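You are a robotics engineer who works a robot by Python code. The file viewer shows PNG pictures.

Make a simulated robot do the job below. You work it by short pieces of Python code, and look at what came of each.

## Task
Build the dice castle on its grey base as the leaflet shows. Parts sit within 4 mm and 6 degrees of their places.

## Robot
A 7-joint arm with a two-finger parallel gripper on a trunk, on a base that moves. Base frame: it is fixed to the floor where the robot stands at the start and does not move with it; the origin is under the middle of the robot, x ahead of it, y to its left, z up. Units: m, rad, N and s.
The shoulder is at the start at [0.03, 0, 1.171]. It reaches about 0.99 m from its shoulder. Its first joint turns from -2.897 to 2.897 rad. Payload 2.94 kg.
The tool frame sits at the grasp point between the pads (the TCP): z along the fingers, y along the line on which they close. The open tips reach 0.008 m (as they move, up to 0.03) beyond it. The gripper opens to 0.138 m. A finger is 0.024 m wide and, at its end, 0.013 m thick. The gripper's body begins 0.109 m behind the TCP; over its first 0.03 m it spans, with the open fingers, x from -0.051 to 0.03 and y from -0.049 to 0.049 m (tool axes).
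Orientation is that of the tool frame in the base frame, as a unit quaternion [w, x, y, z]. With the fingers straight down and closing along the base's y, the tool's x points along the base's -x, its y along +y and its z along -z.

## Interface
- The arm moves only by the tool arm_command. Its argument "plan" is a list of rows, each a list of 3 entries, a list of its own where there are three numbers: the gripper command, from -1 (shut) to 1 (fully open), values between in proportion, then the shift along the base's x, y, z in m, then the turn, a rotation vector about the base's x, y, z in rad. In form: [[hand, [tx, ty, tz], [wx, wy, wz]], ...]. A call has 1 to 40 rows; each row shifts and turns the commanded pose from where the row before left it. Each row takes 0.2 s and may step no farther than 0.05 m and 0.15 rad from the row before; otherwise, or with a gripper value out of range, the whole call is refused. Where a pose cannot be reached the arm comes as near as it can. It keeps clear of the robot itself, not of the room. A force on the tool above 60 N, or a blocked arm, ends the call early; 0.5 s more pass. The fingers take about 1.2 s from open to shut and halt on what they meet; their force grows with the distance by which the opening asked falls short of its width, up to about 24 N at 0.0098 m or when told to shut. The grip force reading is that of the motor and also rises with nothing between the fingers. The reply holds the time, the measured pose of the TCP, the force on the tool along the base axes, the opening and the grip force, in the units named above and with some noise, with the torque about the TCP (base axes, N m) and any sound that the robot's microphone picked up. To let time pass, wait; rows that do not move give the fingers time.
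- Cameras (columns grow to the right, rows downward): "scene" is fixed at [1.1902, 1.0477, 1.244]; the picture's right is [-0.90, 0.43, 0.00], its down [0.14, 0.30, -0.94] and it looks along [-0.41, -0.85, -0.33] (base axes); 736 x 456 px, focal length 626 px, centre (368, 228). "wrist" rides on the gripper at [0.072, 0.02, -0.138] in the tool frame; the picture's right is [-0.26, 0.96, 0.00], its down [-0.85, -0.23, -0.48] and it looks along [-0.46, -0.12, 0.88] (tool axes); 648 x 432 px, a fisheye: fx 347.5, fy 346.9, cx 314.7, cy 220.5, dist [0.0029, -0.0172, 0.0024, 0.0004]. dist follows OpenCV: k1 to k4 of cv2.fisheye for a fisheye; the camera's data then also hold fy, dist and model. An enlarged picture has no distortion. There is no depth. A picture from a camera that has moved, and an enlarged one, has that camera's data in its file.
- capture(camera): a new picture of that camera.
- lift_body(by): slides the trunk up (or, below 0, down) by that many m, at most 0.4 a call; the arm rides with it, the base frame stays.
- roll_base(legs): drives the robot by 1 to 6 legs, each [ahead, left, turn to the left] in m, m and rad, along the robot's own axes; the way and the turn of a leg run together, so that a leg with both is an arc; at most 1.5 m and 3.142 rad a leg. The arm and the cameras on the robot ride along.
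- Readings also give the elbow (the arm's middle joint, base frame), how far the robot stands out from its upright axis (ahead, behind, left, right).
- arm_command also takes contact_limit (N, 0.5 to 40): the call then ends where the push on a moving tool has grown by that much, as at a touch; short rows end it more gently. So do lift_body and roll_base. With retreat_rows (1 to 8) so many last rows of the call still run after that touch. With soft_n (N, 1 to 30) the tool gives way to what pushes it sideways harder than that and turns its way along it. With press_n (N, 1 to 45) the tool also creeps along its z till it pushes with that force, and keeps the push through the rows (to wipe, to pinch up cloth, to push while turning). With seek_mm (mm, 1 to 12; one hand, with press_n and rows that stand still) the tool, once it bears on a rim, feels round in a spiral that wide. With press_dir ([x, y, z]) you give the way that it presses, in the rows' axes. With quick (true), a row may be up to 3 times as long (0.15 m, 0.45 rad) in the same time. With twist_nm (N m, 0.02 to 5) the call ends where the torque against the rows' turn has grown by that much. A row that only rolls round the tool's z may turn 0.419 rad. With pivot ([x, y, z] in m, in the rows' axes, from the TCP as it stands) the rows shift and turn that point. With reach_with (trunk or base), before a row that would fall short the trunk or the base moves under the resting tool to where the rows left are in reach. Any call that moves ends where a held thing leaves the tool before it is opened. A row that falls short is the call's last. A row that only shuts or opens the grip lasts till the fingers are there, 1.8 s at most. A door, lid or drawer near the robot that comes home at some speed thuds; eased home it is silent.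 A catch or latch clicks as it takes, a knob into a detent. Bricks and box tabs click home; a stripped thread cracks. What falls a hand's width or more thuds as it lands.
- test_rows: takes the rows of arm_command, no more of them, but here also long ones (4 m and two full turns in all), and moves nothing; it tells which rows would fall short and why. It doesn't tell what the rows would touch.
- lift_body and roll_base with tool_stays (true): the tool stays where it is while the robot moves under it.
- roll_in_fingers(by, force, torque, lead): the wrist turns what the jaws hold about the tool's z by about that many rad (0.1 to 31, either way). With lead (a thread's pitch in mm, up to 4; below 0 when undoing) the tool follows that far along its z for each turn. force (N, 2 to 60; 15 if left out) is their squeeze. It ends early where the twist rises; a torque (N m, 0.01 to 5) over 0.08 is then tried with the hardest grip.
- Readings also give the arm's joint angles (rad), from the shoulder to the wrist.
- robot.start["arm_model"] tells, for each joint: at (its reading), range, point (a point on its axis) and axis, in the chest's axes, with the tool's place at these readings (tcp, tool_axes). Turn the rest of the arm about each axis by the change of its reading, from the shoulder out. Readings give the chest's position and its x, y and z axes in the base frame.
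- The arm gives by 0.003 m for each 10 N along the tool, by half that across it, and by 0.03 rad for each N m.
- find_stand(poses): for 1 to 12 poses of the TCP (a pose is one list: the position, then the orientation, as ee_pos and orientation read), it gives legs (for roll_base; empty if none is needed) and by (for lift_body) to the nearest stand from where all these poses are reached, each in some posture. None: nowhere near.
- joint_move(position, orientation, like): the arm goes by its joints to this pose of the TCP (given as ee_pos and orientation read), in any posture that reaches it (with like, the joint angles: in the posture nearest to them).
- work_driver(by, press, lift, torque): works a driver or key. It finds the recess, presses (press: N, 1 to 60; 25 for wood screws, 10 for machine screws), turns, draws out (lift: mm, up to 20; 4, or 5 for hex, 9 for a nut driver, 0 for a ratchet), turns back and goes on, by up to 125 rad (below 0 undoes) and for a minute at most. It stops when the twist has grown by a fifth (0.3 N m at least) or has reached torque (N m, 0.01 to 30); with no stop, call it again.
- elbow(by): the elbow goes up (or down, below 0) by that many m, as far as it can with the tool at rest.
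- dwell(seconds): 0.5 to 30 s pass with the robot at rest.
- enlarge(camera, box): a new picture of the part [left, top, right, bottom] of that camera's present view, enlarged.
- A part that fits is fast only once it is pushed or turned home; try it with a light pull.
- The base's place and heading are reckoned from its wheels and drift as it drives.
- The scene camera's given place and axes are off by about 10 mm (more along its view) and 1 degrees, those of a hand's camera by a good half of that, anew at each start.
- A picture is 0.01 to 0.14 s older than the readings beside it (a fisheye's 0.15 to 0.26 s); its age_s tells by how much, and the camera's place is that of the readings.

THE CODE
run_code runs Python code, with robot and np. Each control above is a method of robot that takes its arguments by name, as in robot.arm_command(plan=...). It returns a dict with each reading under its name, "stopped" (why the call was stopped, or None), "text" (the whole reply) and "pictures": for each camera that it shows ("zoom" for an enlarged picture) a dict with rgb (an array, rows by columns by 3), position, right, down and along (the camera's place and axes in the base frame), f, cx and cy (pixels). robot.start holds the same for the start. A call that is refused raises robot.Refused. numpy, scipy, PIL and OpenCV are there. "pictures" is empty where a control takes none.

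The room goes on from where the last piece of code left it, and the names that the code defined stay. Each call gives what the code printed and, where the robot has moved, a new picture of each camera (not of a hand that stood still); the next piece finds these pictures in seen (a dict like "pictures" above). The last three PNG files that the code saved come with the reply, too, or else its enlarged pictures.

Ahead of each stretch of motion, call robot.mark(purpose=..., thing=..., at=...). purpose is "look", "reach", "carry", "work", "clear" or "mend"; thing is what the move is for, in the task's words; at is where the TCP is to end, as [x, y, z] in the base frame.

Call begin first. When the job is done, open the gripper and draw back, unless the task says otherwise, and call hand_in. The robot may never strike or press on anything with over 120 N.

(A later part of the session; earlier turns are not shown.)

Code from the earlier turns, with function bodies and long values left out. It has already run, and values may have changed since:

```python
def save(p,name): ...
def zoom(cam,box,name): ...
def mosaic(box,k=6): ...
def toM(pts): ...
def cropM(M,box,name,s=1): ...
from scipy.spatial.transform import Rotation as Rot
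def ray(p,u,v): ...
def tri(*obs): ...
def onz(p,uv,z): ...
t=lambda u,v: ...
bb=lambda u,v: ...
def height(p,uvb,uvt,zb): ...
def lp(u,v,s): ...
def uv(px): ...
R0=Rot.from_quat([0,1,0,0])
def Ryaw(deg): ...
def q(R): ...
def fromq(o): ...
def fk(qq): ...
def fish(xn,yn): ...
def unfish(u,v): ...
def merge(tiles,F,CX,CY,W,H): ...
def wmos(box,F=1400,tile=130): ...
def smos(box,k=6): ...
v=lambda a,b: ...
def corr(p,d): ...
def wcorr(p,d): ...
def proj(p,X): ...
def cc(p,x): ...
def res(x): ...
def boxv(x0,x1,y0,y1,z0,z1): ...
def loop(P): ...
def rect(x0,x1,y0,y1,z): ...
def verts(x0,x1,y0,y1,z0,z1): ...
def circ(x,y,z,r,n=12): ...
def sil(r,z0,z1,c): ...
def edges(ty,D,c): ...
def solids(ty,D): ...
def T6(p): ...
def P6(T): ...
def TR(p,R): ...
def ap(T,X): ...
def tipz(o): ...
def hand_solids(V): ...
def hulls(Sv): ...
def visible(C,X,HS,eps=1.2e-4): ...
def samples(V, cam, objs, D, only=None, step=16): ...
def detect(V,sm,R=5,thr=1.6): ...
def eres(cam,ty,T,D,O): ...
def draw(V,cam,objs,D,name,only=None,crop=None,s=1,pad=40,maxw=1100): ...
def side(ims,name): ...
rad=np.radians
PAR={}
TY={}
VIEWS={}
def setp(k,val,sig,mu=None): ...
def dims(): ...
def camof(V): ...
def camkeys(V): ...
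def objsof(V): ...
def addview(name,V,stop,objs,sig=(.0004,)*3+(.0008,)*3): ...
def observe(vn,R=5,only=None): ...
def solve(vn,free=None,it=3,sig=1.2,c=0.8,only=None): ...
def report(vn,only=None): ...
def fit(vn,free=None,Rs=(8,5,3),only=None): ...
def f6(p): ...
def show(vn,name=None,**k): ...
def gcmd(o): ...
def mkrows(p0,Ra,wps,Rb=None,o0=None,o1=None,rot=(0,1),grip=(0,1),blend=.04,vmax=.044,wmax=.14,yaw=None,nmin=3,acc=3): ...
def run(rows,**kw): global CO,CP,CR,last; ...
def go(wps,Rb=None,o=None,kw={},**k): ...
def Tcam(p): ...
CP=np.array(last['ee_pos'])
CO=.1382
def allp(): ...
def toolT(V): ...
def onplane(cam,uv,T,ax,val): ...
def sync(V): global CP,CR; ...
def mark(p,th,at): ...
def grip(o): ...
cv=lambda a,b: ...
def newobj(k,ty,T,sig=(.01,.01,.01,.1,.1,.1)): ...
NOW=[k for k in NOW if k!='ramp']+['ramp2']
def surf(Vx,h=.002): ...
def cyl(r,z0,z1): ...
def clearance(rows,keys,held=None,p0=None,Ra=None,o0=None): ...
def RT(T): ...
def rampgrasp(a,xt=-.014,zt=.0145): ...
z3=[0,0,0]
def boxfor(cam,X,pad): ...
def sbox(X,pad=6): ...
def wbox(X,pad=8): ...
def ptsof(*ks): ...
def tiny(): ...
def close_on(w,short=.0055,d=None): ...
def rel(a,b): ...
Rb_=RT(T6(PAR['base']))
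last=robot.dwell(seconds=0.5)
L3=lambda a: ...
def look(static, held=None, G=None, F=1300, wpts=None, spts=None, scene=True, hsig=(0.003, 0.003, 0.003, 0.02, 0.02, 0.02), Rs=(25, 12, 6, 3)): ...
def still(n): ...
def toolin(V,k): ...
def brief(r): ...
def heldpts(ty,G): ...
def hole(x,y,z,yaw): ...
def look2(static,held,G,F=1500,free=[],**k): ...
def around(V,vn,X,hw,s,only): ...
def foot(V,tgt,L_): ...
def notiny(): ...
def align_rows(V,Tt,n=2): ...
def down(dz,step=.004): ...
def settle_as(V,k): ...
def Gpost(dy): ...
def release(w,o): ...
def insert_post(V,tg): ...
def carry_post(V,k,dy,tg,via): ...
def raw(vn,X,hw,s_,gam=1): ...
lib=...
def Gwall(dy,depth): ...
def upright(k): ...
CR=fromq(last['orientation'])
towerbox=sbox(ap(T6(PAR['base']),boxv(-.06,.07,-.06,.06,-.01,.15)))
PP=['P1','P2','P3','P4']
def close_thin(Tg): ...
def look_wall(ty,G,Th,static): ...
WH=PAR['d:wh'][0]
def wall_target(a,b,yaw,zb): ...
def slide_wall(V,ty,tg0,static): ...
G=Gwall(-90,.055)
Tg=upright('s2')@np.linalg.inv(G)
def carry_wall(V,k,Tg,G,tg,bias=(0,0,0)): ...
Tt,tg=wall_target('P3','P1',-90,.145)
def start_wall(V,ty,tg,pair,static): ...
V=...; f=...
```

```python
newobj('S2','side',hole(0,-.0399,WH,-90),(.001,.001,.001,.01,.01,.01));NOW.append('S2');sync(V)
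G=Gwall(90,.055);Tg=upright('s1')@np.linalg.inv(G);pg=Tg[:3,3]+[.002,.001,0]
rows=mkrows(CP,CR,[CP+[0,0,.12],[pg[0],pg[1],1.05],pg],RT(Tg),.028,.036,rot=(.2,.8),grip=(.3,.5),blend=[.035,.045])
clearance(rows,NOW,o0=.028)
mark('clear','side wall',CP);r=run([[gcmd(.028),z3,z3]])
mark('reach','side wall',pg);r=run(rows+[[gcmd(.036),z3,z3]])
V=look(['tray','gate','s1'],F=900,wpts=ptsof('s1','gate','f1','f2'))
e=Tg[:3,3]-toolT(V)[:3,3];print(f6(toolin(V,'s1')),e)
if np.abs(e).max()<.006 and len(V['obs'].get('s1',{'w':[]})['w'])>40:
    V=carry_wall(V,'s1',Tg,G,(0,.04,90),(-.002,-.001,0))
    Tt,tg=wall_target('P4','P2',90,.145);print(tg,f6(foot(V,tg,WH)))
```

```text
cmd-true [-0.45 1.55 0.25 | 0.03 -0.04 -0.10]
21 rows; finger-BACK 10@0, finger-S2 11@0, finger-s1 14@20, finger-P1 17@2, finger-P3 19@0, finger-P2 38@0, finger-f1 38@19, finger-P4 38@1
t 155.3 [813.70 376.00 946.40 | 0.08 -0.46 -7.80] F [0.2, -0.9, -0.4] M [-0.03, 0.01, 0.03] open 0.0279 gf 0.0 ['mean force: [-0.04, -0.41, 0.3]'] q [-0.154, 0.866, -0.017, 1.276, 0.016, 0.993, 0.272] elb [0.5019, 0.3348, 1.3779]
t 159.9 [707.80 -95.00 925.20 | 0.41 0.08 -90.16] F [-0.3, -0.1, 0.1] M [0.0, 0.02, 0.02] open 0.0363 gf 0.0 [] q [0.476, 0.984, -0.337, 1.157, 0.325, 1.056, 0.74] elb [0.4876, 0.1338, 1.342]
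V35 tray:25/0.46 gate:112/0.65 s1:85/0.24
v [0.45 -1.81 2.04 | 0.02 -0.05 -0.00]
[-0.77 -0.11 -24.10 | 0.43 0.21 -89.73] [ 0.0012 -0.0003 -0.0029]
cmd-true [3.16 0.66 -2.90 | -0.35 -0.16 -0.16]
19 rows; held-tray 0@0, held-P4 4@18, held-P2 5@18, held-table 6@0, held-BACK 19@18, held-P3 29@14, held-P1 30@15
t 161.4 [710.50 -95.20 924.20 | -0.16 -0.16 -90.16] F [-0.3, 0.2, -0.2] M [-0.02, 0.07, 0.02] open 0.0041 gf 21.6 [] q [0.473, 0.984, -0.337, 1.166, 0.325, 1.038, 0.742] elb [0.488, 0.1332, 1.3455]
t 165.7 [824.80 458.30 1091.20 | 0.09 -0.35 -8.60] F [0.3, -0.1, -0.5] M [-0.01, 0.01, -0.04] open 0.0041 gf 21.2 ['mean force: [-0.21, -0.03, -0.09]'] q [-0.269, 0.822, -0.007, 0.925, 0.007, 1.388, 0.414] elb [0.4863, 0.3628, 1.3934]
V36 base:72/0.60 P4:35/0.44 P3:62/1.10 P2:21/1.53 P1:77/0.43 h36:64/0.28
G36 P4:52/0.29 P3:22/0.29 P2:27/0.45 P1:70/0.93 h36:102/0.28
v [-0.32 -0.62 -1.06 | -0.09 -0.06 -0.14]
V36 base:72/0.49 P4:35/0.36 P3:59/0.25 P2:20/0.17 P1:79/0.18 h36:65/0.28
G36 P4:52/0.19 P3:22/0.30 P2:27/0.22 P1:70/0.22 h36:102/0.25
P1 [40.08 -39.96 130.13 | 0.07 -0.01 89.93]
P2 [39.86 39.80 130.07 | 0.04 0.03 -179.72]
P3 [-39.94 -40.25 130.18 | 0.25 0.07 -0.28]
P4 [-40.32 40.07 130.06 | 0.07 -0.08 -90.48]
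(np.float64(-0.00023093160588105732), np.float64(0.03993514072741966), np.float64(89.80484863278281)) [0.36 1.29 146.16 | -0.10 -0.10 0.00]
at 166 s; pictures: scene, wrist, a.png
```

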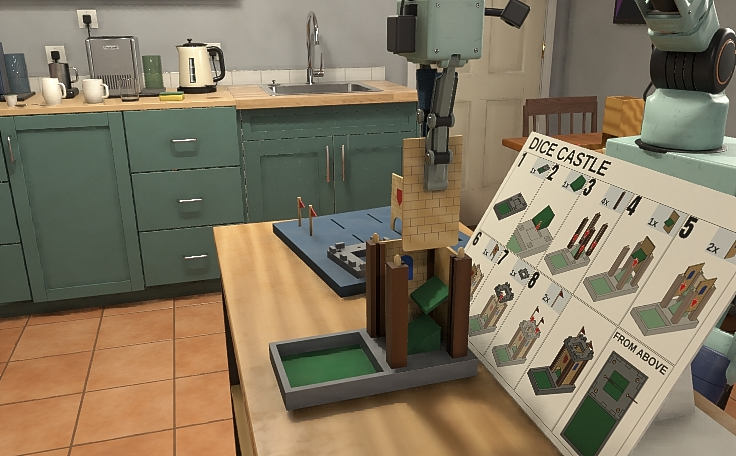

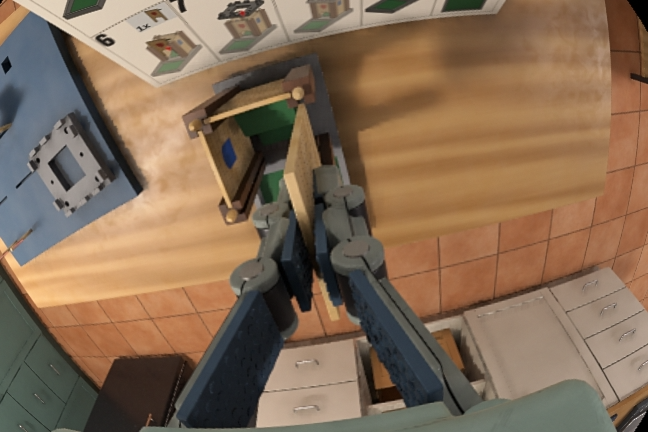

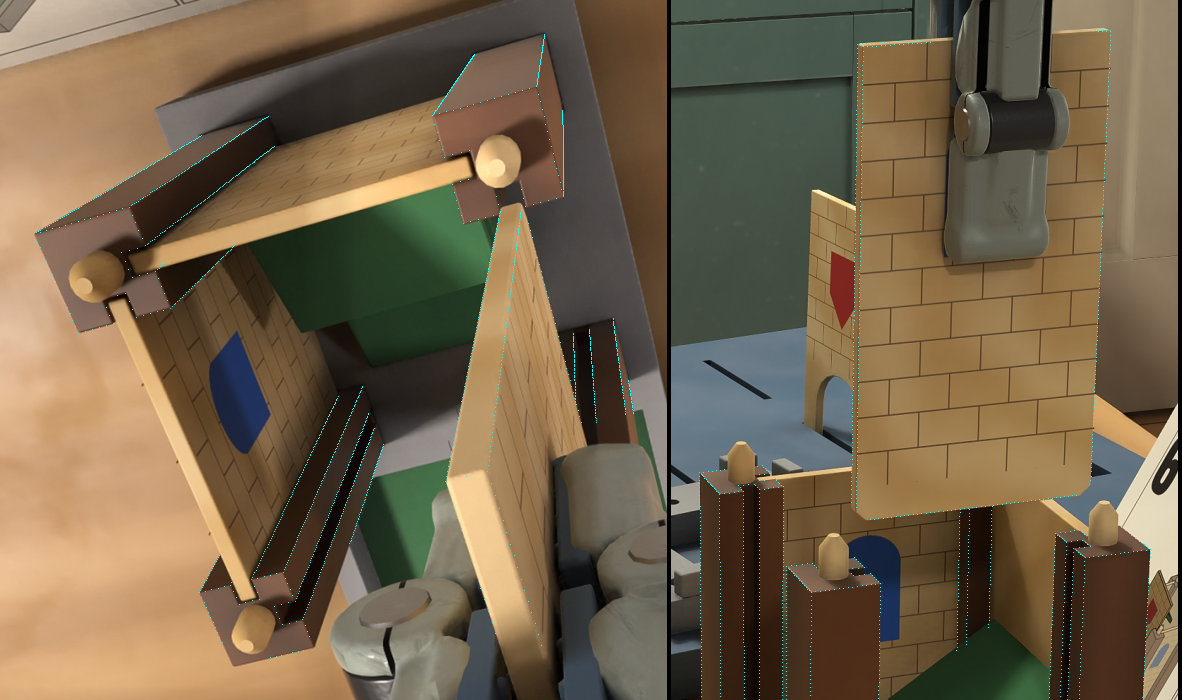

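```python
V,f=start_wall(V,'side',tg,['P4','P2'],['base','P1','P3'])
if f[2]<.126:
    V,f=slide_wall(V,'side',(-.0001,.04,90),['base','P1','P3']);s=V['stop']
    show('G'+s,'a.png',only=PP+[V['h']],maxw=600);notiny()
```

```text
cmd-true [-1.93 -1.79 3.30 | -0.13 0.35 0.07]
t 168.0 [825.50 456.10 1063.90 | 0.09 -0.35 -8.60] F [-0.3, 0.5, -0.5] M [-0.01, 0.0, 0.02] open 0.0041 gf 21.1 [] q [-0.267, 0.836, -0.009, 0.977, 0.007, 1.323, 0.41] elb [0.4886, 0.3648, 1.387]
V37 base:69/0.33 P3:66/0.44 P1:84/0.23 h37:61/0.39
G37 P3:7/0.12 P1:69/0.26 h37:91/0.30
v [-1.17 -0.94 1.12 | -0.11 -0.09 0.03]
[1.49 -0.74 120.10 | -0.12 -0.08 -0.01]
P4 [-40.31 39.85 130.12 | 0.01 -0.11 -90.51]
P2 [40.90 39.26 130.18 | 0.12 0.11 179.93]
cmd-true [-1.27 0.68 -1.38 | 0.12 0.06 -0.05]
align [-1.11 0.76 -40.00 | 0.13 0.06 0.20]
t 173.8 [823.40 455.70 945.20 | 0.33 -0.25 -8.02] F [0.7, -0.4, 2.4] M [0.05, 0.02, -0.02] open 0.0041 gf 21.9 ["stopped in row 13: the force on the tool changed by as much as was asked; the commanded pose now lies on the row's line, as far along as the tool got"] q [-0.267, 0.951, -0.005, 1.112, 0.009, 1.073, 0.401] elb [0.5105, 0.3698, 1.3514]
sank 0.11870000000000003 of 0.12009838983659468
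V38 base:55/0.43 P3:106/0.28 P1:49/0.43 h38:6/0.76
G38 base:73/0.28 P1:116/0.25 h38:21/0.03
v [-0.37 -0.65 -1.66 | 0.00 0.00 -0.06]
[0.35 0.12 0.62 | 0.08 0.05 0.15]
at 174 s; pictures: scene, wrist, a.png
```

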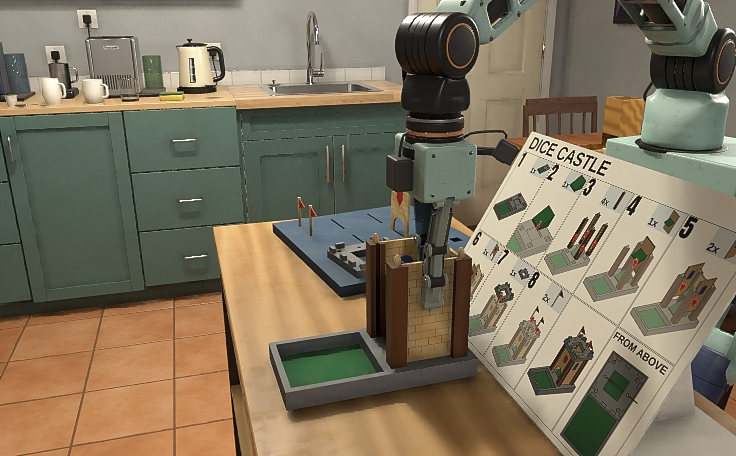

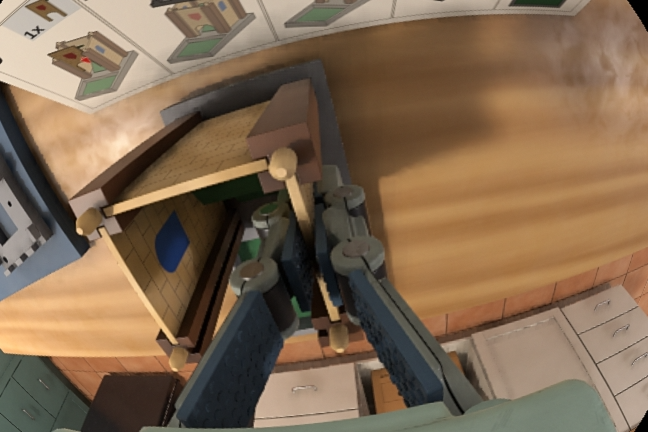

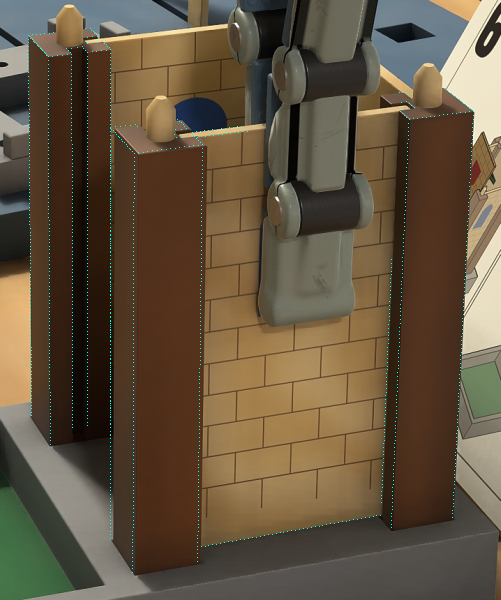

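```python
newobj('S1','side',hole(0,.04,WH,90),(.001,.001,.001,.01,.01,.01));NOW.append('S1');sync(V)
mark('clear','side wall',CP+[0,0,.06]);r=run([[gcmd(.028),z3,z3]])
z0=last['chest position'][2];last=robot.lift_body(by=.06);brief(last);dzt=last['chest position'][2]-z0;print(dzt,last['trunk travel left (down, up)']);CP=CP+[0,0,dzt]
G=Gwall(90,.013);Tg=upright('gate')@np.linalg.inv(G);pg=Tg[:3,3]+[.001,.001,.001]
rows=mkrows(CP,CR,[CP+[0,0,.06],[pg[0],pg[1],1.05],pg],RT(Tg),.028,.036,rot=(.15,.85),grip=(.3,.5),blend=[.03,.045])
clearance(rows,NOW,o0=.028)
mark('reach','gate wall',pg);r=run(rows+[[gcmd(.036),z3,z3]]*2)
V=look(['tray','gate','f1','f2'],F=900,wpts=np.r_[ptsof('gate','f1','f2'),[[.51,-.16,.84],[.51,.05,.84]]])
e=Tg[:3,3]-toolT(V)[:3,3];print(f6(toolin(V,'gate')),e)
zoom('scene',sbox(np.array([pg+[0,0,-.01],pg+[0,0,-.05]]),22),'a.png');notiny()
```

```text
cmd-true [-2.01 2.04 0.32 | 0.08 0.03 0.02]
t 174.3 [824.40 455.70 944.30 | 0.33 -0.25 -8.02] F [0.6, 0.3, 0.8] M [0.0, 0.0, 0.0] open 0.0281 gf 0.1 ['mean force: [0.2, -0.22, 1.07]'] q [-0.267, 0.953, -0.005, 1.114, 0.009, 1.072, 0.401] elb [0.5105, 0.3698, 1.3514]
t 175.7 [824.30 455.80 1004.10 | 0.33 -0.14 -8.02] F [0.8, 0.4, 0.1] M [-0.02, 0.01, -0.01] open 0.0281 gf 0.0 [] q [-0.267, 0.955, -0.009, 1.11, 0.01, 1.073, 0.4] elb [0.5111, 0.371, 1.4102]
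0.05899999999999994 [-0.452, 0.002]
18 rows; finger-gate 6@17, finger-S1 12@0, finger-P2 19@0, finger-P4 19@0, finger-BACK 27@0
t 179.7 [624.80 15.10 969.90 | 0.16 -0.16 -90.32] F [-0.6, -0.5, 0.3] M [-0.02, 0.01, -0.03] open 0.034 gf 0.1 ['mean force: [-0.36, -0.03, 0.24]'] q [0.318, 0.703, -0.347, 1.787, 0.349, 0.712, 0.723] elb [0.4474, 0.1978, 1.4876]
V39 tray:26/0.13 gate:65/0.22 f1:21/0.72 f2:21/0.24
v [1.06 -0.07 -1.75 | -0.03 0.08 0.05]
[4.27 -0.27 16.48 | 0.17 1.84 -90.00] [ 0.0005  0.     -0.0015]
at 180 s; pictures: scene, wrist, a.png
```

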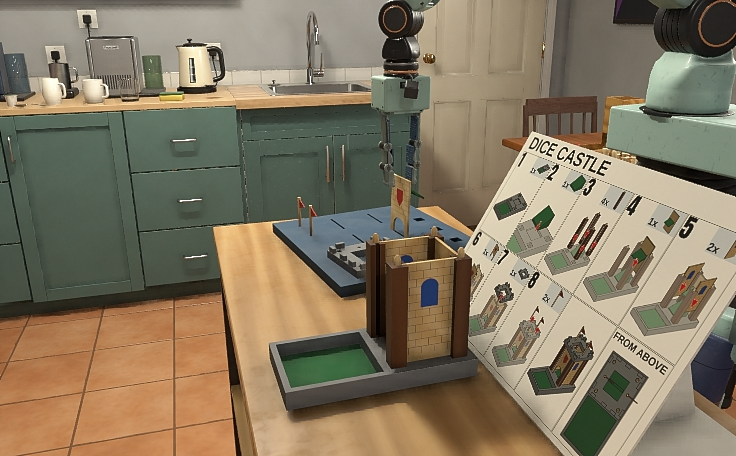

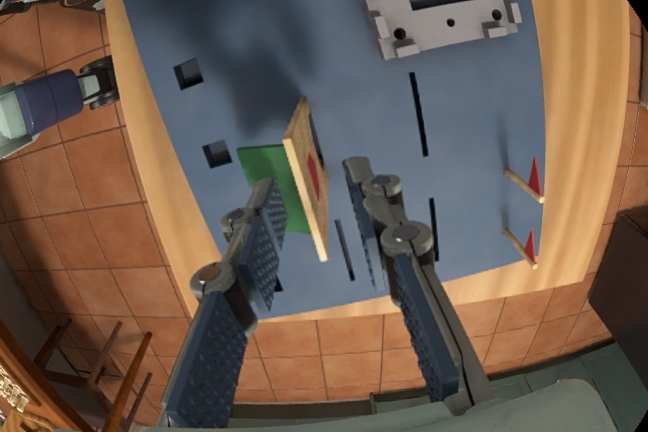

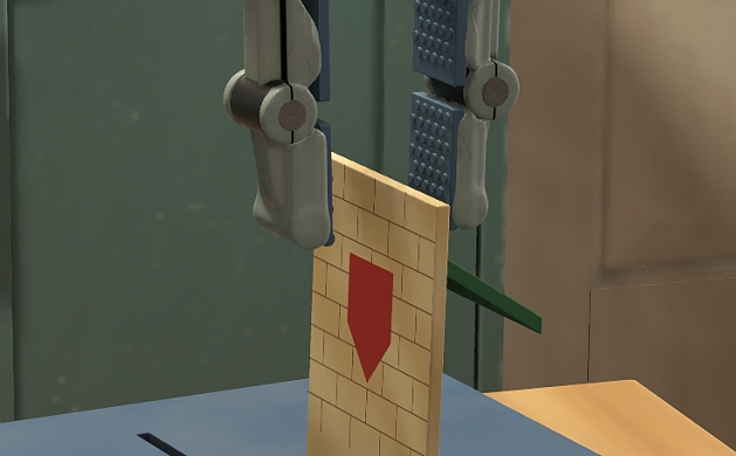

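```python
lib=lib.replace("        if ty!='gate': E+=","        if ty=='gate': E+=[[(s*a,k*.0235,-h),(s*a,k*.0305,-h)] for s in(-1,1) for k in(-1,1)]\n        if ty!='gate': E+=");exec(lib)
V=carry_wall(V,'gate',Tg,G,(.04,0,0),(-.002,-.001,0))
Tt,tg=wall_target('P2','P1',0,.145);print(tg,f6(foot(V,tg,WH)))
```

```text
cmd-true [1.54 1.04 -0.55 | -0.20 0.03 0.12]
16 rows; held-tray 0@0, held-P1 4@15, held-P2 5@15, held-table 6@0, held-S2 19@15, held-S1 20@15
t 180.6 [624.20 16.00 966.70 | -0.32 0.00 -90.32] F [0.0, 0.0, -0.2] M [0.02, -0.02, 0.02] open 0.0041 gf 21.6 [] q [0.309, 0.705, -0.353, 1.794, 0.346, 0.703, 0.73] elb [0.4514, 0.1986, 1.4846]
t 184.3 [857.90 412.80 1137.00 | 0.00 0.00 -98.19] F [0.0, 0.0, -0.6] M [0.0, 0.01, -0.01] open 0.0041 gf 21.8 ['mean force: [0.3, 0.33, -0.6]'] q [-0.314, 0.955, -0.342, 0.754, 0.279, 1.466, 1.798] elb [0.5113, 0.3753, 1.412]
V40 base:74/0.48 P4:49/0.61 P3:10/0.43 P2:14/0.92 P1:20/0.32 h40:35/0.09
G40 P4:35/1.18 P3:30/0.69 P2:14/1.12 P1:69/0.19 h40:70/0.12
v [-1.08 -2.23 -0.33 | 0.03 -0.19 0.06]
V40 base:74/0.18 P4:49/0.20 P3:10/0.17 P2:26/0.60 P1:23/0.23 h40:38/0.23
G40 P4:36/0.21 P3:30/0.21 P2:27/0.31 P1:69/0.18 h40:71/0.14
P1 [40.10 -39.89 130.14 | 0.12 -0.05 90.08]
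P2 [39.94 40.49 130.19 | 0.05 -0.19 179.69]
P3 [-40.01 -39.83 130.17 | 0.09 -0.07 -0.11]
P4 [-40.22 40.54 130.23 | -0.13 -0.09 -89.99]
(np.float64(0.04001800924430893), np.float64(0.0003006896451975827), np.float64(0.11764953563458391)) [-1.30 -0.56 149.00 | 0.27 -0.29 -0.08]
at 184 s; pictures: scene, wrist, a.png
```

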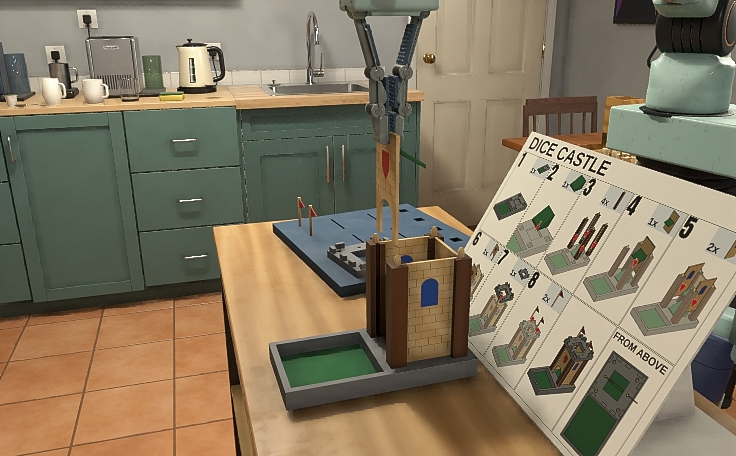

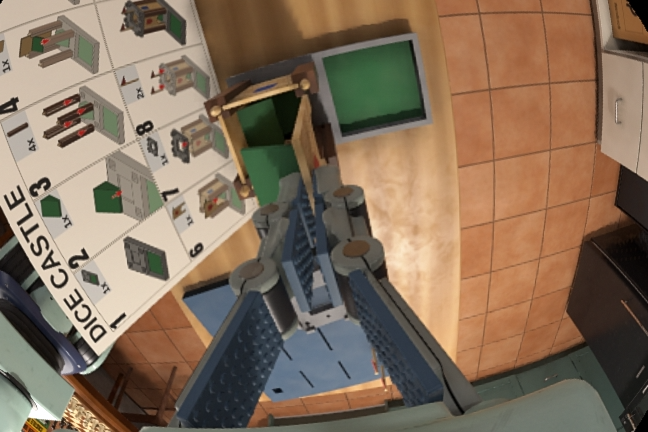

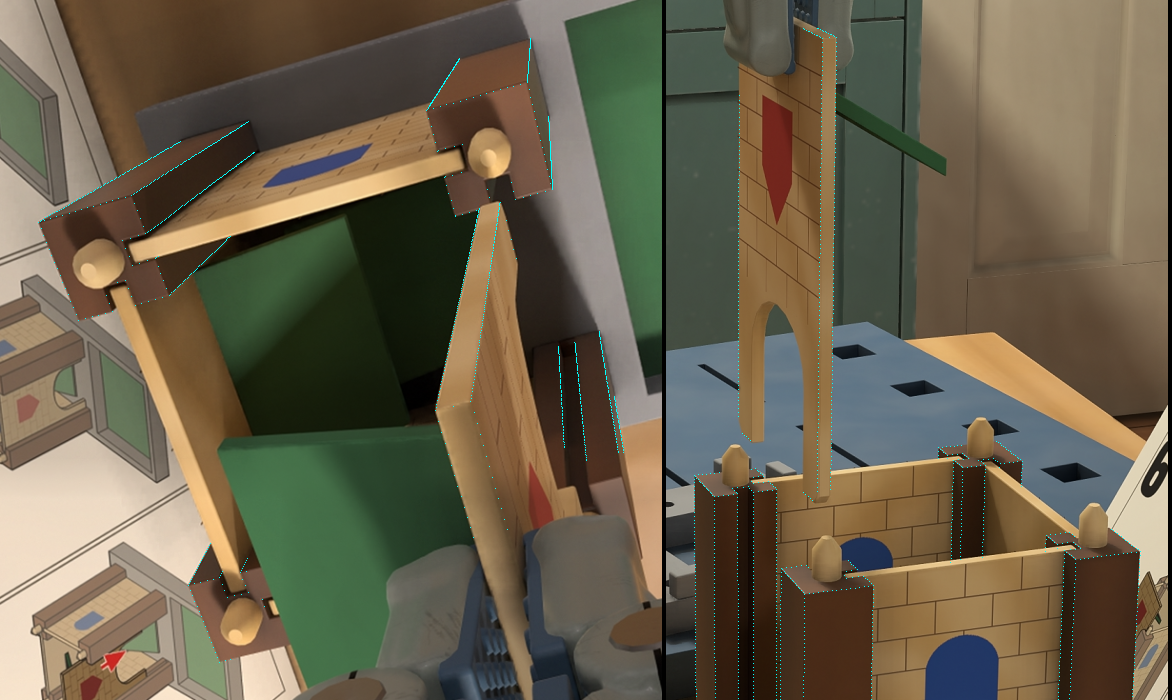

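```python
V,f=start_wall(V,'gate',tg,['P2','P1'],['base','P4','P3'])
if f[2]<.126 and np.abs(f[:2]).max()<.0025 and np.abs(f[3:]).max()<rad(1.5):
    V,f=slide_wall(V,'gate',(.04,.0002,0),['base','P4','P3']);s=V['stop']
    show('G'+s,'a.png',only=PP+[V['h']],maxw=600);notiny()
```

```text
cmd-true [0.37 -1.54 -1.01 | 0.14 0.04 -0.18]
t 186.5 [858.90 412.90 1107.70 | 0.01 0.16 -98.19] F [-0.3, 0.3, 0.0] M [-0.01, -0.01, 0.01] open 0.0041 gf 21.8 [] q [-0.319, 0.972, -0.339, 0.808, 0.283, 1.398, 1.789] elb [0.5091, 0.3767, 1.4077]
V41 base:76/0.31 P4:58/0.32 P3:15/0.48 h41:33/0.15
G41 P4:36/0.21 P3:29/0.21 h41:60/0.21
v [0.18 0.34 1.30 | -0.10 -0.18 0.04]
[-0.16 -1.03 119.02 | 0.40 -0.24 -0.06]
P2 [39.86 40.40 130.09 | 0.07 -0.22 179.65]
P1 [40.13 -39.89 130.13 | 0.11 -0.02 89.97]
cmd-true [-0.04 0.92 -0.47 | -0.08 -0.05 0.03]
align [1.03 1.81 -40.00 | -0.36 0.30 -0.06]
t 192.3 [860.10 412.40 989.20 | -0.22 0.26 -98.28] F [-0.5, 0.8, 2.7] M [0.03, -0.01, 0.02] open 0.0041 gf 21.5 ["stopped in row 13: the force on the tool changed by as much as was asked; the commanded pose now lies on the row's line, as far along as the tool got"] q [-0.328, 1.089, -0.318, 0.929, 0.3, 1.166, 1.772] elb [0.5299, 0.3856, 1.3716]
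sank 0.11849999999999994 of 0.11901753561609521
V42 base:56/0.21 P4:81/0.28 P3:28/0.46 h42:6/0.25
G42 base:66/0.15 P4:81/0.43 P3:30/0.31
v [0.05 0.39 -1.73 | -0.16 -0.03 -0.01]
[0.35 -0.14 -0.63 | 0.06 -0.17 0.04]
at 192 s; pictures: scene, wrist, a.png
```

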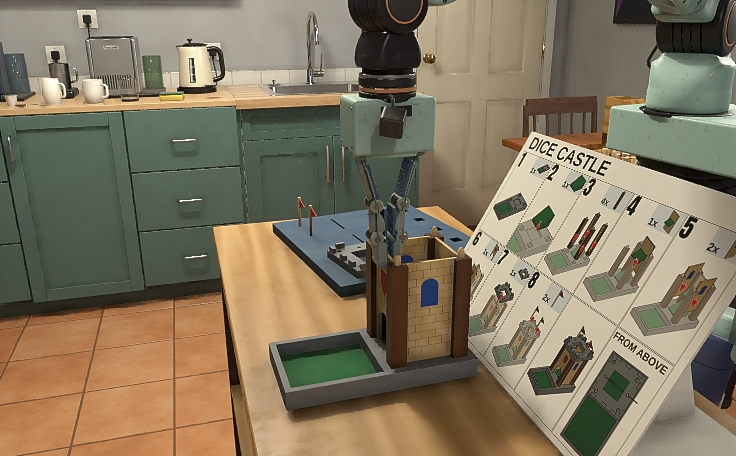

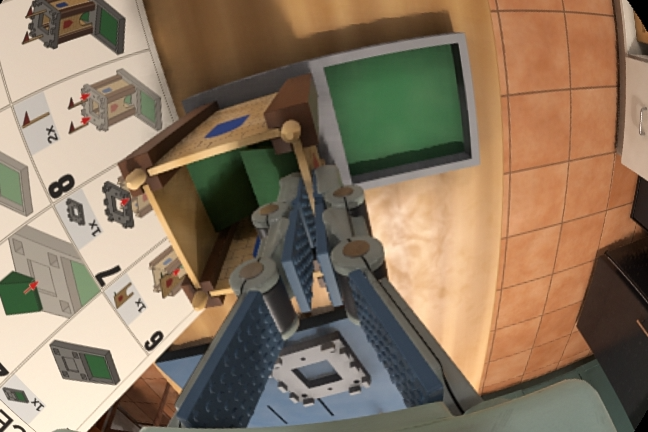

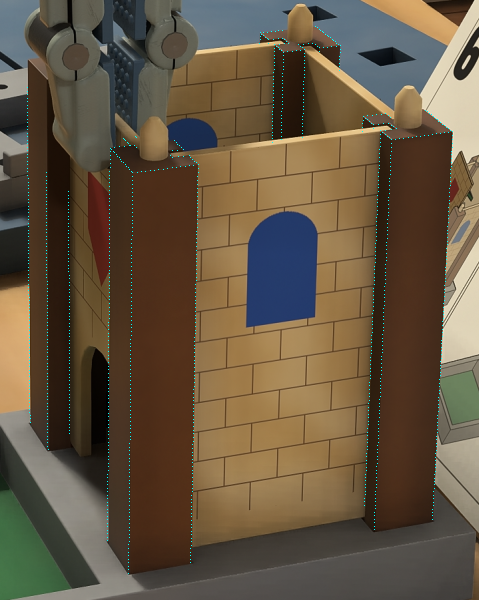

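```python
TIP=([0,.02,.045,.078,.095,.112,.13,.138],[.028,.030,.031,.029,.0258,.0205,.0127,.008])
newobj('GATE','gate',hole(.04,0,WH,0),(.001,.001,.001,.01,.01,.01));NOW.append('GATE');sync(V)
G=TR([0,0,0],R0).T@T6([-.0003,-.0003,-(.0205-.0115),0,0,0]);Tg=T6(PAR['crown'])@np.linalg.inv(G);pg=Tg[:3,3]+[0,0,.002]
p1=CP+[0,0,.002]
rows=mkrows(p1,CR,[CP+[0,0,.07],[pg[0]+.01,pg[1]+.03,1.03],[pg[0],pg[1],.93],pg],RT(Tg),.024,.134,rot=(.1,.85),grip=(.25,.75),blend=[.035,.06,.03])
clearance(rows,NOW,p0=p1,o0=.024)
mark('clear','gate wall',CP);r=run([[gcmd(.014),z3,z3],[gcmd(.024),[0,0,.002],z3]])
mark('reach','battlement top',pg);r=run(rows+[[gcmd(.134),z3,z3]]*2)
V=look(['tray','crown'],F=900,wpts=ptsof('crown'))
e=Tg[:3,3]-toolT(V)[:3,3];print(f6(toolin(V,'crown')),e)
addview('GT2',smos(towerbox),V['stop'],NOW);WW=['BACK','S1','S2','GATE'];fit(['GT2'],free=PP+WW,Rs=(5,3));report(['GT2'])
for k in PP+WW: print(k,f6(rel('base',k)))
cropM(VIEWS['GT2'],[0,0,800,420],'a.png',1.5);notiny()
```

```text
cmd-true [1.22 2.38 0.34 | 0.20 0.15 -0.12]
19 rows; finger-GATE 9@0, finger-crown 11@18, finger-tray 15@18, finger-P2 17@0, finger-P1 19@0, finger-S1 25@0, finger-S2 27@0, finger-table 34@18
t 193.6 [858.60 412.80 989.50 | -0.22 0.26 -98.28] F [-0.3, -1.0, -0.5] M [0.01, 0.02, -0.01] open 0.0239 gf 0.1 [] q [-0.328, 1.087, -0.318, 0.93, 0.3, 1.166, 1.772] elb [0.5294, 0.3864, 1.37]
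t 197.9 [741.00 123.00 863.00 | -0.35 0.10 3.55] F [-0.1, 0.0, 0.3] M [-0.02, -0.05, 0.02] open 0.1343 gf 0.1 ['mean force: [0.14, -0.27, 0.08]'] q [0.319, 1.005, 0.03, 1.499, -0.051, 0.639, -0.321] elb [0.5139, 0.1881, 1.3959]
V43 tray:10/0.13 crown:204/0.11
v [-0.53 -2.19 -1.89 | 0.01 0.12 -0.02]
[1.75 0.63 9.15 | -0.27 0.24 -0.12] [-0.0014 -0.0004 -0.0002]
GT2 tray:18/0.24 base:73/0.16 crown:40/0.13 P4:81/0.06 P3:29/0.20 P2:74/0.30 P1:78/0.11 BACK:15/0.11 S2:30/0.26 S1:49/0.36 GATE:14/0.08
P1 [39.80 -40.16 130.06 | 0.08 -0.04 90.25]
P2 [40.00 40.69 130.36 | 0.24 -0.13 179.09]
P3 [-40.13 -40.22 130.03 | 0.05 0.02 -0.15]
P4 [-40.42 39.91 129.99 | 0.04 -0.05 -89.65]
BACK [-40.15 0.40 129.11 | 0.10 0.05 -179.91]
S1 [0.00 39.62 129.38 | 0.20 0.08 90.07]
S2 [-0.00 -40.21 129.54 | 0.23 0.00 -90.00]
GATE [39.39 -0.00 129.36 | 0.03 -0.06 0.04]
at 198 s; pictures: scene, wrist, a.png
```

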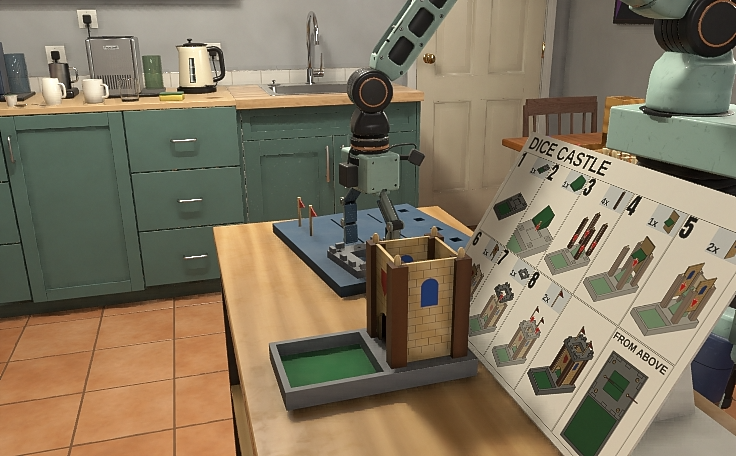

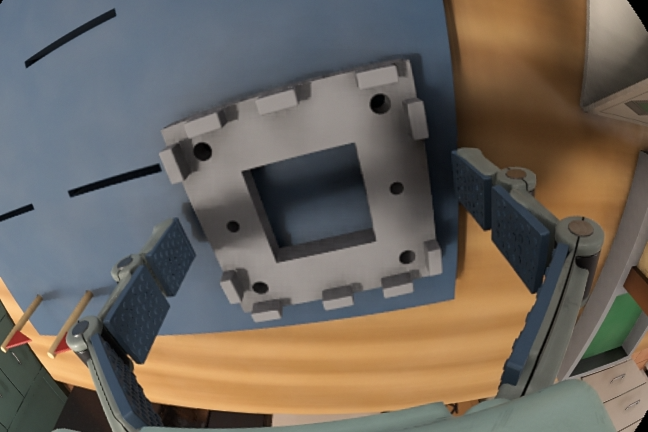

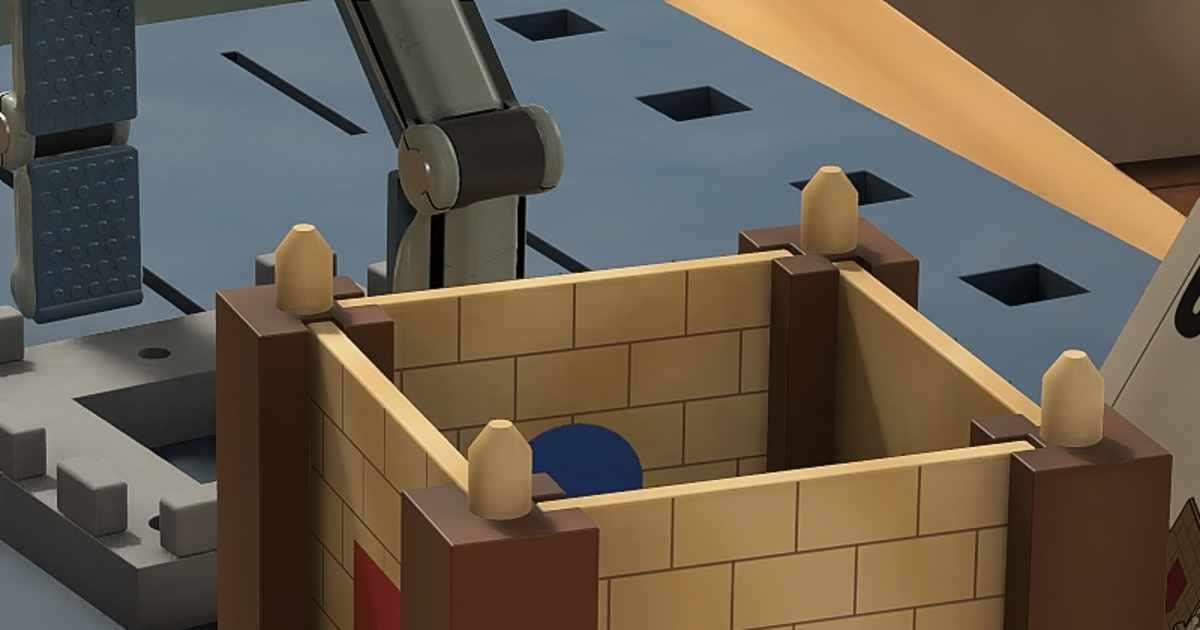

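```python
tp=onplane(camof(VIEWS['GT2']),(88/1.5,314/1.5),toolT(V),1,-.069);print('tip',tp)
sync(V);pg=Tg[:3,3]
if abs(tp[2]-.0105)<.002:
    r=close_on(.112,.007,pg-CP)
    Th=hole(0,0,.13+.014+.019,0)@np.linalg.inv(G);ph=Th[:3,3]+[-.0015,0,0]
    rows=mkrows(CP,CR,[CP+[0,0,.12],[ph[0]-.03,ph[1]-.13,ph[2]+.03],ph+[0,0,.03],ph],RT(Th),CO,rot=(.15,.8),blend=[.06,.06,.03])
    NOW.remove('crown');clearance(rows,NOW,heldpts('crown',G),o0=.112)
```

```text
tip [ 0.0018 -0.069   0.0101]
cmd-true [-1.43 -0.43 1.85 | 0.29 -0.22 0.12]
t 199.8 [740.40 124.20 863.30 | -0.34 -0.01 3.55] F [-0.4, 0.2, -0.3] M [0.0, 0.01, -0.04] open 0.1121 gf 14.6 ['mean force: [-0.28, -0.22, 0.26]'] q [0.318, 1.002, 0.03, 1.506, -0.051, 0.635, -0.319] elb [0.5164, 0.1869, 1.3993]
13 rows; held-tray 2@0, finger-tray 4@0, held-P2 5@12, held-P1 6@12, held-P3 6@12, held-P4 6@12, held-S2 20@12, held-S1 20@12, held-GATE 20@12, held-BACK 20@12, held-table 21@0, finger-S2 22@12, finger-S1 23@12, finger-table 23@0, finger-P3 26@12, finger-P4 26@12, finger-P2 27@12, finger-P1 27@12, finger-BACK 37@12, finger-GATE 38@12
at 200 s; pictures: scene, wrist
```

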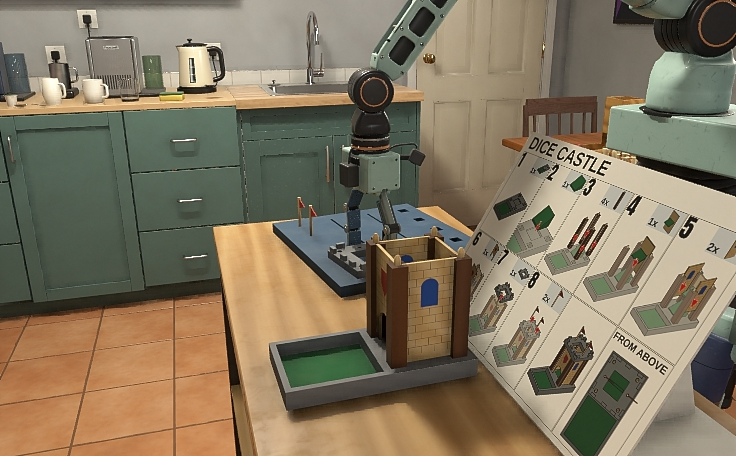

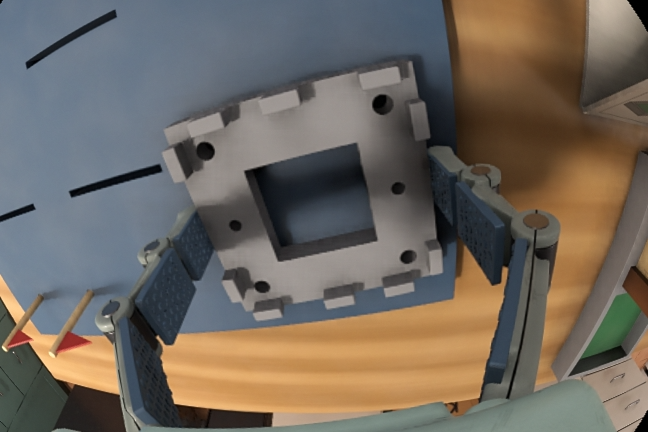

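```python
mark('carry','battlement top',ph-[0,0,.019]);r=run(rows+still(2))
cpts=ap(T6(PAR['base']),boxv(-.062,.062,-.062,.062,.10,.175))
V=look(['base'],'crown',G,F=1100,spts=cpts,hsig=(.005,.005,.005,.03,.03,.03));s=V['stop']
print(f6(foot(V,(0,0,0),.014)),f6(V['sd'][V['h']]))
side([show('V'+s,only=['base',V['h']]+PP,maxw=700),show('G'+s,only=PP+[V['h']],maxw=800)],'a.png');notiny()
```

```text
t 203.0 [819.70 417.70 1017.90 | -0.01 -0.11 -8.38] F [0.6, -0.3, -0.3] M [-0.02, 0.01, 0.0] open 0.1121 gf 14.5 ['mean force: [0.13, 0.24, -0.89]'] q [-0.204, 0.892, 0.007, 1.189, -0.007, 1.059, 0.361] elb [0.505, 0.3466, 1.4326]
V44 base:39/0.21 h44:212/0.20
G44 h44:88/0.17
v [-0.29 -1.30 -0.63 | -0.05 0.02 -0.02]
[-0.31 1.30 149.27 | 0.34 -0.24 -0.12] [0.11 0.21 0.09 | 0.05 0.05 0.05]
at 203 s; pictures: scene, wrist, a.png
```

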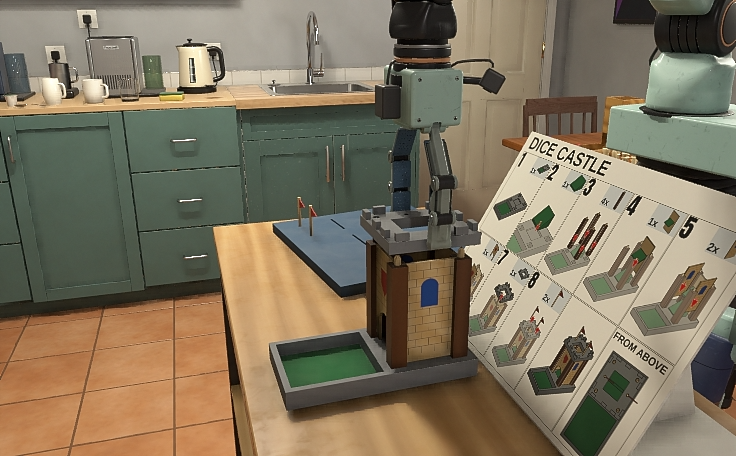

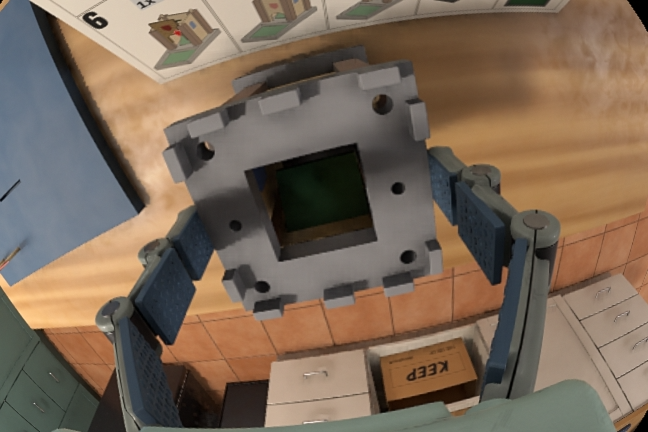

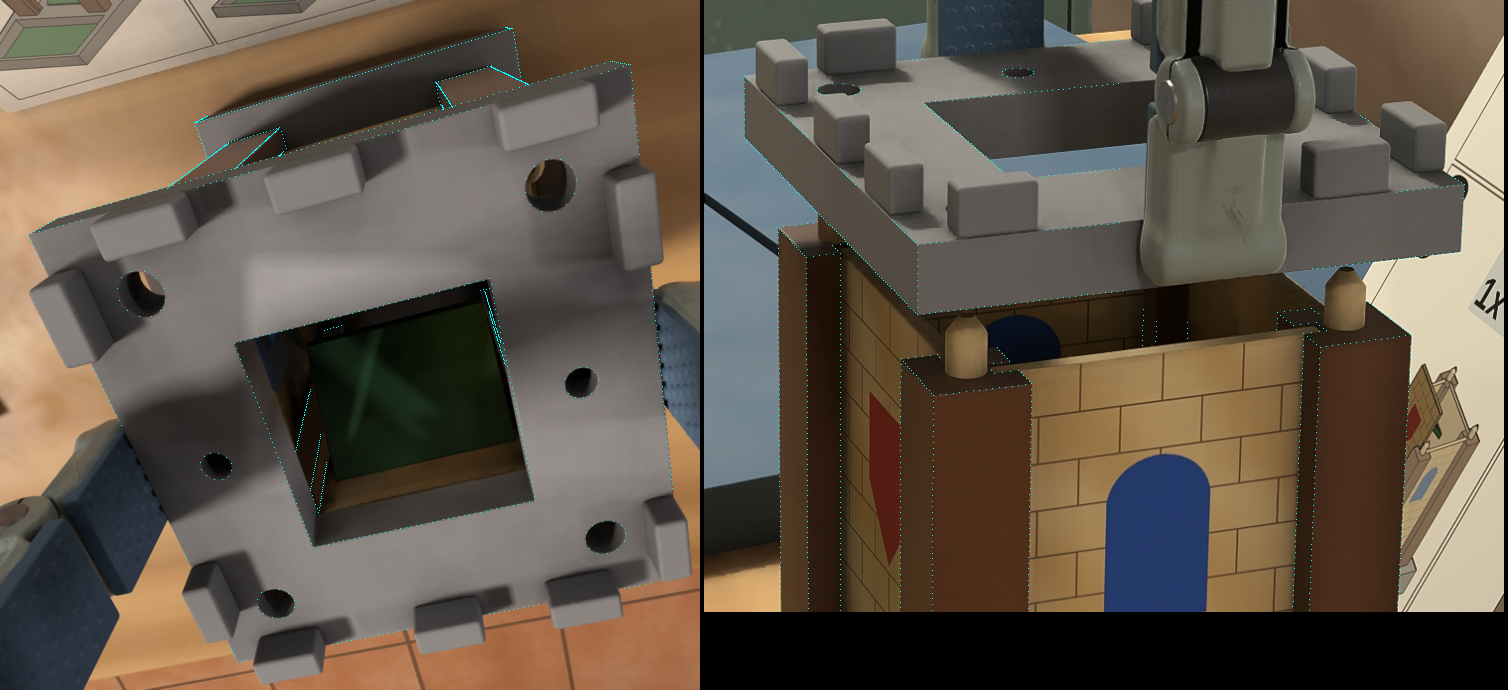

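```python
f=foot(V,(-.0002,.0001,0),.014);sync(V);G=np.linalg.inv(toolT(V))@T6(PAR[V['h']]);z0=last['ee_pos'][2]
d=Rb_.apply([-f[0],-f[1],-.005])
r=run([[gcmd(CO),L3(d/2),[0,0,float(-f[5]/2)]]]*2+down(.019,.003),contact_limit=6);print('sank',z0-r['ee_pos'][2])
V=look(['base'],'crown',G,F=1100,spts=cpts,hsig=(.005,.005,.005,.03,.03,.03));s=V['stop']
print(f6(foot(V,(0,0,0),.014)))
show('G'+s,'a.png',only=PP+[V['h']],maxw=800);notiny()
```

```text
cmd-true [-2.18 -0.65 -1.31 | 0.09 0.16 0.02]
t 205.5 [818.00 416.60 998.50 | -0.25 -0.21 -8.38] F [0.7, -0.9, 1.2] M [-0.09, -0.05, -0.01] open 0.1121 gf 14.6 ["stopped in row 9: the force on the tool changed by as much as was asked; the commanded pose now lies on the row's line, as far along as the tool got"] q [-0.206, 0.913, 0.003, 1.206, -0.01, 1.019, 0.363] elb [0.5061, 0.3496, 1.4256]
sank 0.019399999999999973
V45 base:41/0.44 h45:205/0.18
G45 h45:94/0.23
v [-1.06 -0.37 -1.53 | -0.14 -0.13 -0.01]
[-1.30 0.77 130.64 | 0.08 -0.10 -0.09]
at 206 s; pictures: scene, wrist, a.png
```

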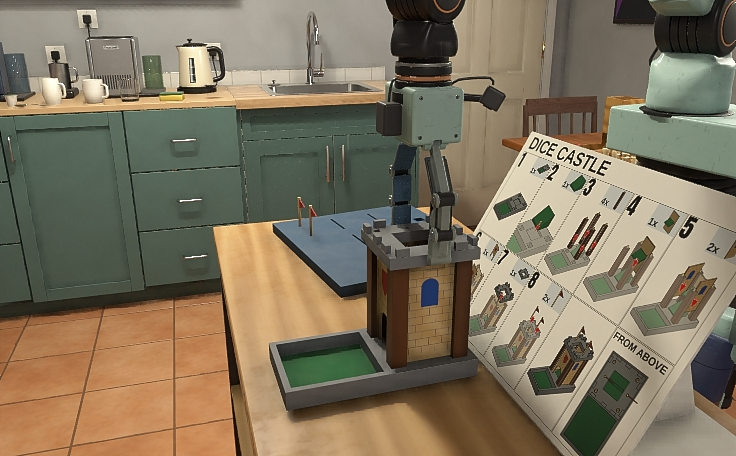

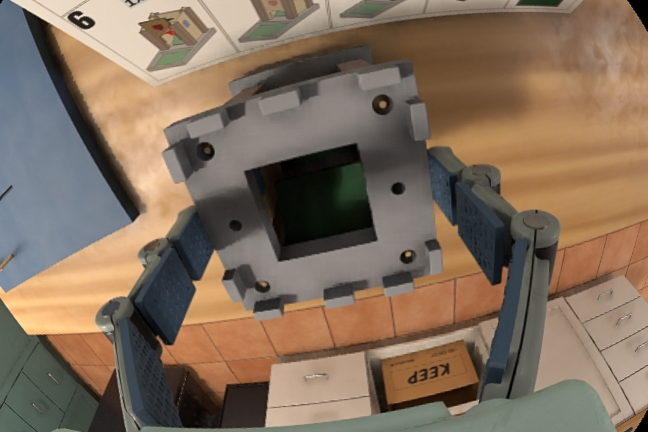

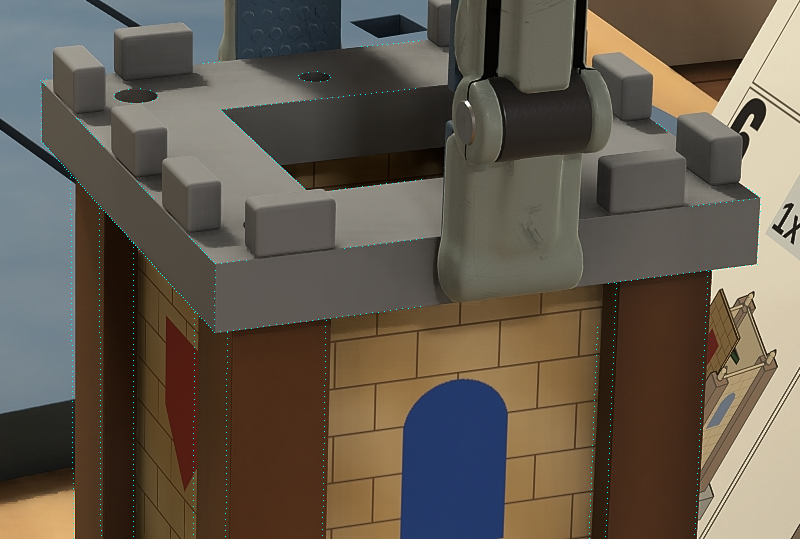

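```python
newobj('CROWN','crown',hole(0,0,.144,0),(.002,.002,.001,.01,.01,.02));NOW.append('CROWN');sync(V)
def Gflag(lean,depth=.031):
    Tt=TR([0,0,-depth+.015],Rot.from_euler('x',-lean,degrees=True)*Ryaw(-90))@TR([0,0,-.013],Rot.identity());return np.linalg.inv(Tt)
def flagup(k): return T6([*ap(T6(PAR[k]),[0,0,-.03])[:2],PAR[k][2],0,0,PAR['tray'][5]])
G=Gflag(0);Tg=flagup('f2')@np.linalg.inv(G);pg=Tg[:3,3]+[.001,.001,0];print(pg)
rows1=[[gcmd(CO),L3(Rb_.apply([.001,-.0005,0])),z3],[gcmd(.114),z3,z3],[gcmd(.132),z3,z3]]
mark('clear','battlement top',CP);r=run(rows1)
rows=mkrows(CP,CR,[CP+[0,0,.075],[pg[0],pg[1]+.16,1.05],[pg[0],pg[1],.98],pg],RT(Tg),.132,.036,rot=(.15,.8),grip=(.25,.7),blend=[.035,.06,.04])
clearance(rows,NOW,o0=.132)
mark('reach','flag',pg);r=run(rows+[[gcmd(.036),z3,z3]]*2)
V=look(['tray','f1','f2'],F=1100,wpts=np.r_[ptsof('f1','f2'),[[.83,-.165,.84],[.83,0,.84],[.70,-.165,.84]]])
e=Tg[:3,3]-toolT(V)[:3,3];print(f6(toolin(V,'f2')),e)
addview('GT3',smos(sbox(ap(T6(PAR['base']),boxv(-.065,.07,-.065,.065,-.01,.16)))),V['stop'],NOW);fit(['GT3'],free=PP+WW+['CROWN'],Rs=(6,4,3));report(['GT3'])
for k in PP+['CROWN']: print(k,f6(rel('base',k)))
show('V'+V['stop'],'a.png',only=['f1','f2'],maxw=600);notiny()
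```

```text
cmd-true [-1.17 1.34 -1.09 | 0.12 0.21 0.02]
[ 0.7839 -0.0521  0.899 ]
t 206.3 [818.70 414.80 999.60 | -0.35 -0.09 -8.38] F [0.5, -0.6, -0.2] M [0.02, -0.01, -0.02] open 0.1315 gf 0.0 ['mean force: [0.55, 0.25, -0.13]'] q [-0.204, 0.916, 0.003, 1.199, -0.01, 1.023, 0.361] elb [0.5097, 0.3482, 1.4207]
19 rows; finger-CROWN 10@0, finger-f2 15@18, finger-P2 27@0, finger-P1 29@0, finger-S2 29@0, finger-S1 29@0, finger-tray 29@18, finger-P3 29@0, finger-P4 29@0, finger-f1 31@18
t 210.6 [782.60 -50.60 897.10 | 0.49 -0.16 -90.32] F [0.0, 0.3, 0.0] M [0.0, 0.0, -0.01] open 0.0361 gf 0.0 ['mean force: [0.41, -0.09, -0.17]'] q [0.417, 1.243, -0.286, 0.888, 0.323, 1.049, 0.902] elb [0.5275, 0.1361, 1.3172]
V46 tray:4/1.37 f1:21/0.32 f2:29/0.46
v [0.94 0.65 -3.03 | 0.08 0.11 -0.19]
[-0.30 0.22 -7.14 | 1.30 -0.07 -90.00] [ 0.0003 -0.0006  0.0041]
GT3 tray:21/0.11 base:71/0.16 P4:63/0.04 P3:1/0.07 P2:62/0.22 P1:59/0.17 S1:15/0.02 GATE:1/0.09 CROWN:162/0.14
P1 [39.99 -39.61 130.00 | 0.00 -0.06 90.24]
P2 [40.20 41.28 130.00 | 0.13 -0.13 179.47]
P3 [-40.12 -39.95 130.00 | 0.00 0.00 0.00]
P4 [-40.34 39.87 130.00 | -0.03 0.00 -89.75]
CROWN [-0.56 -0.19 144.20 | -0.02 -0.02 -0.04]
at 211 s; pictures: scene, wrist, a.png
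```

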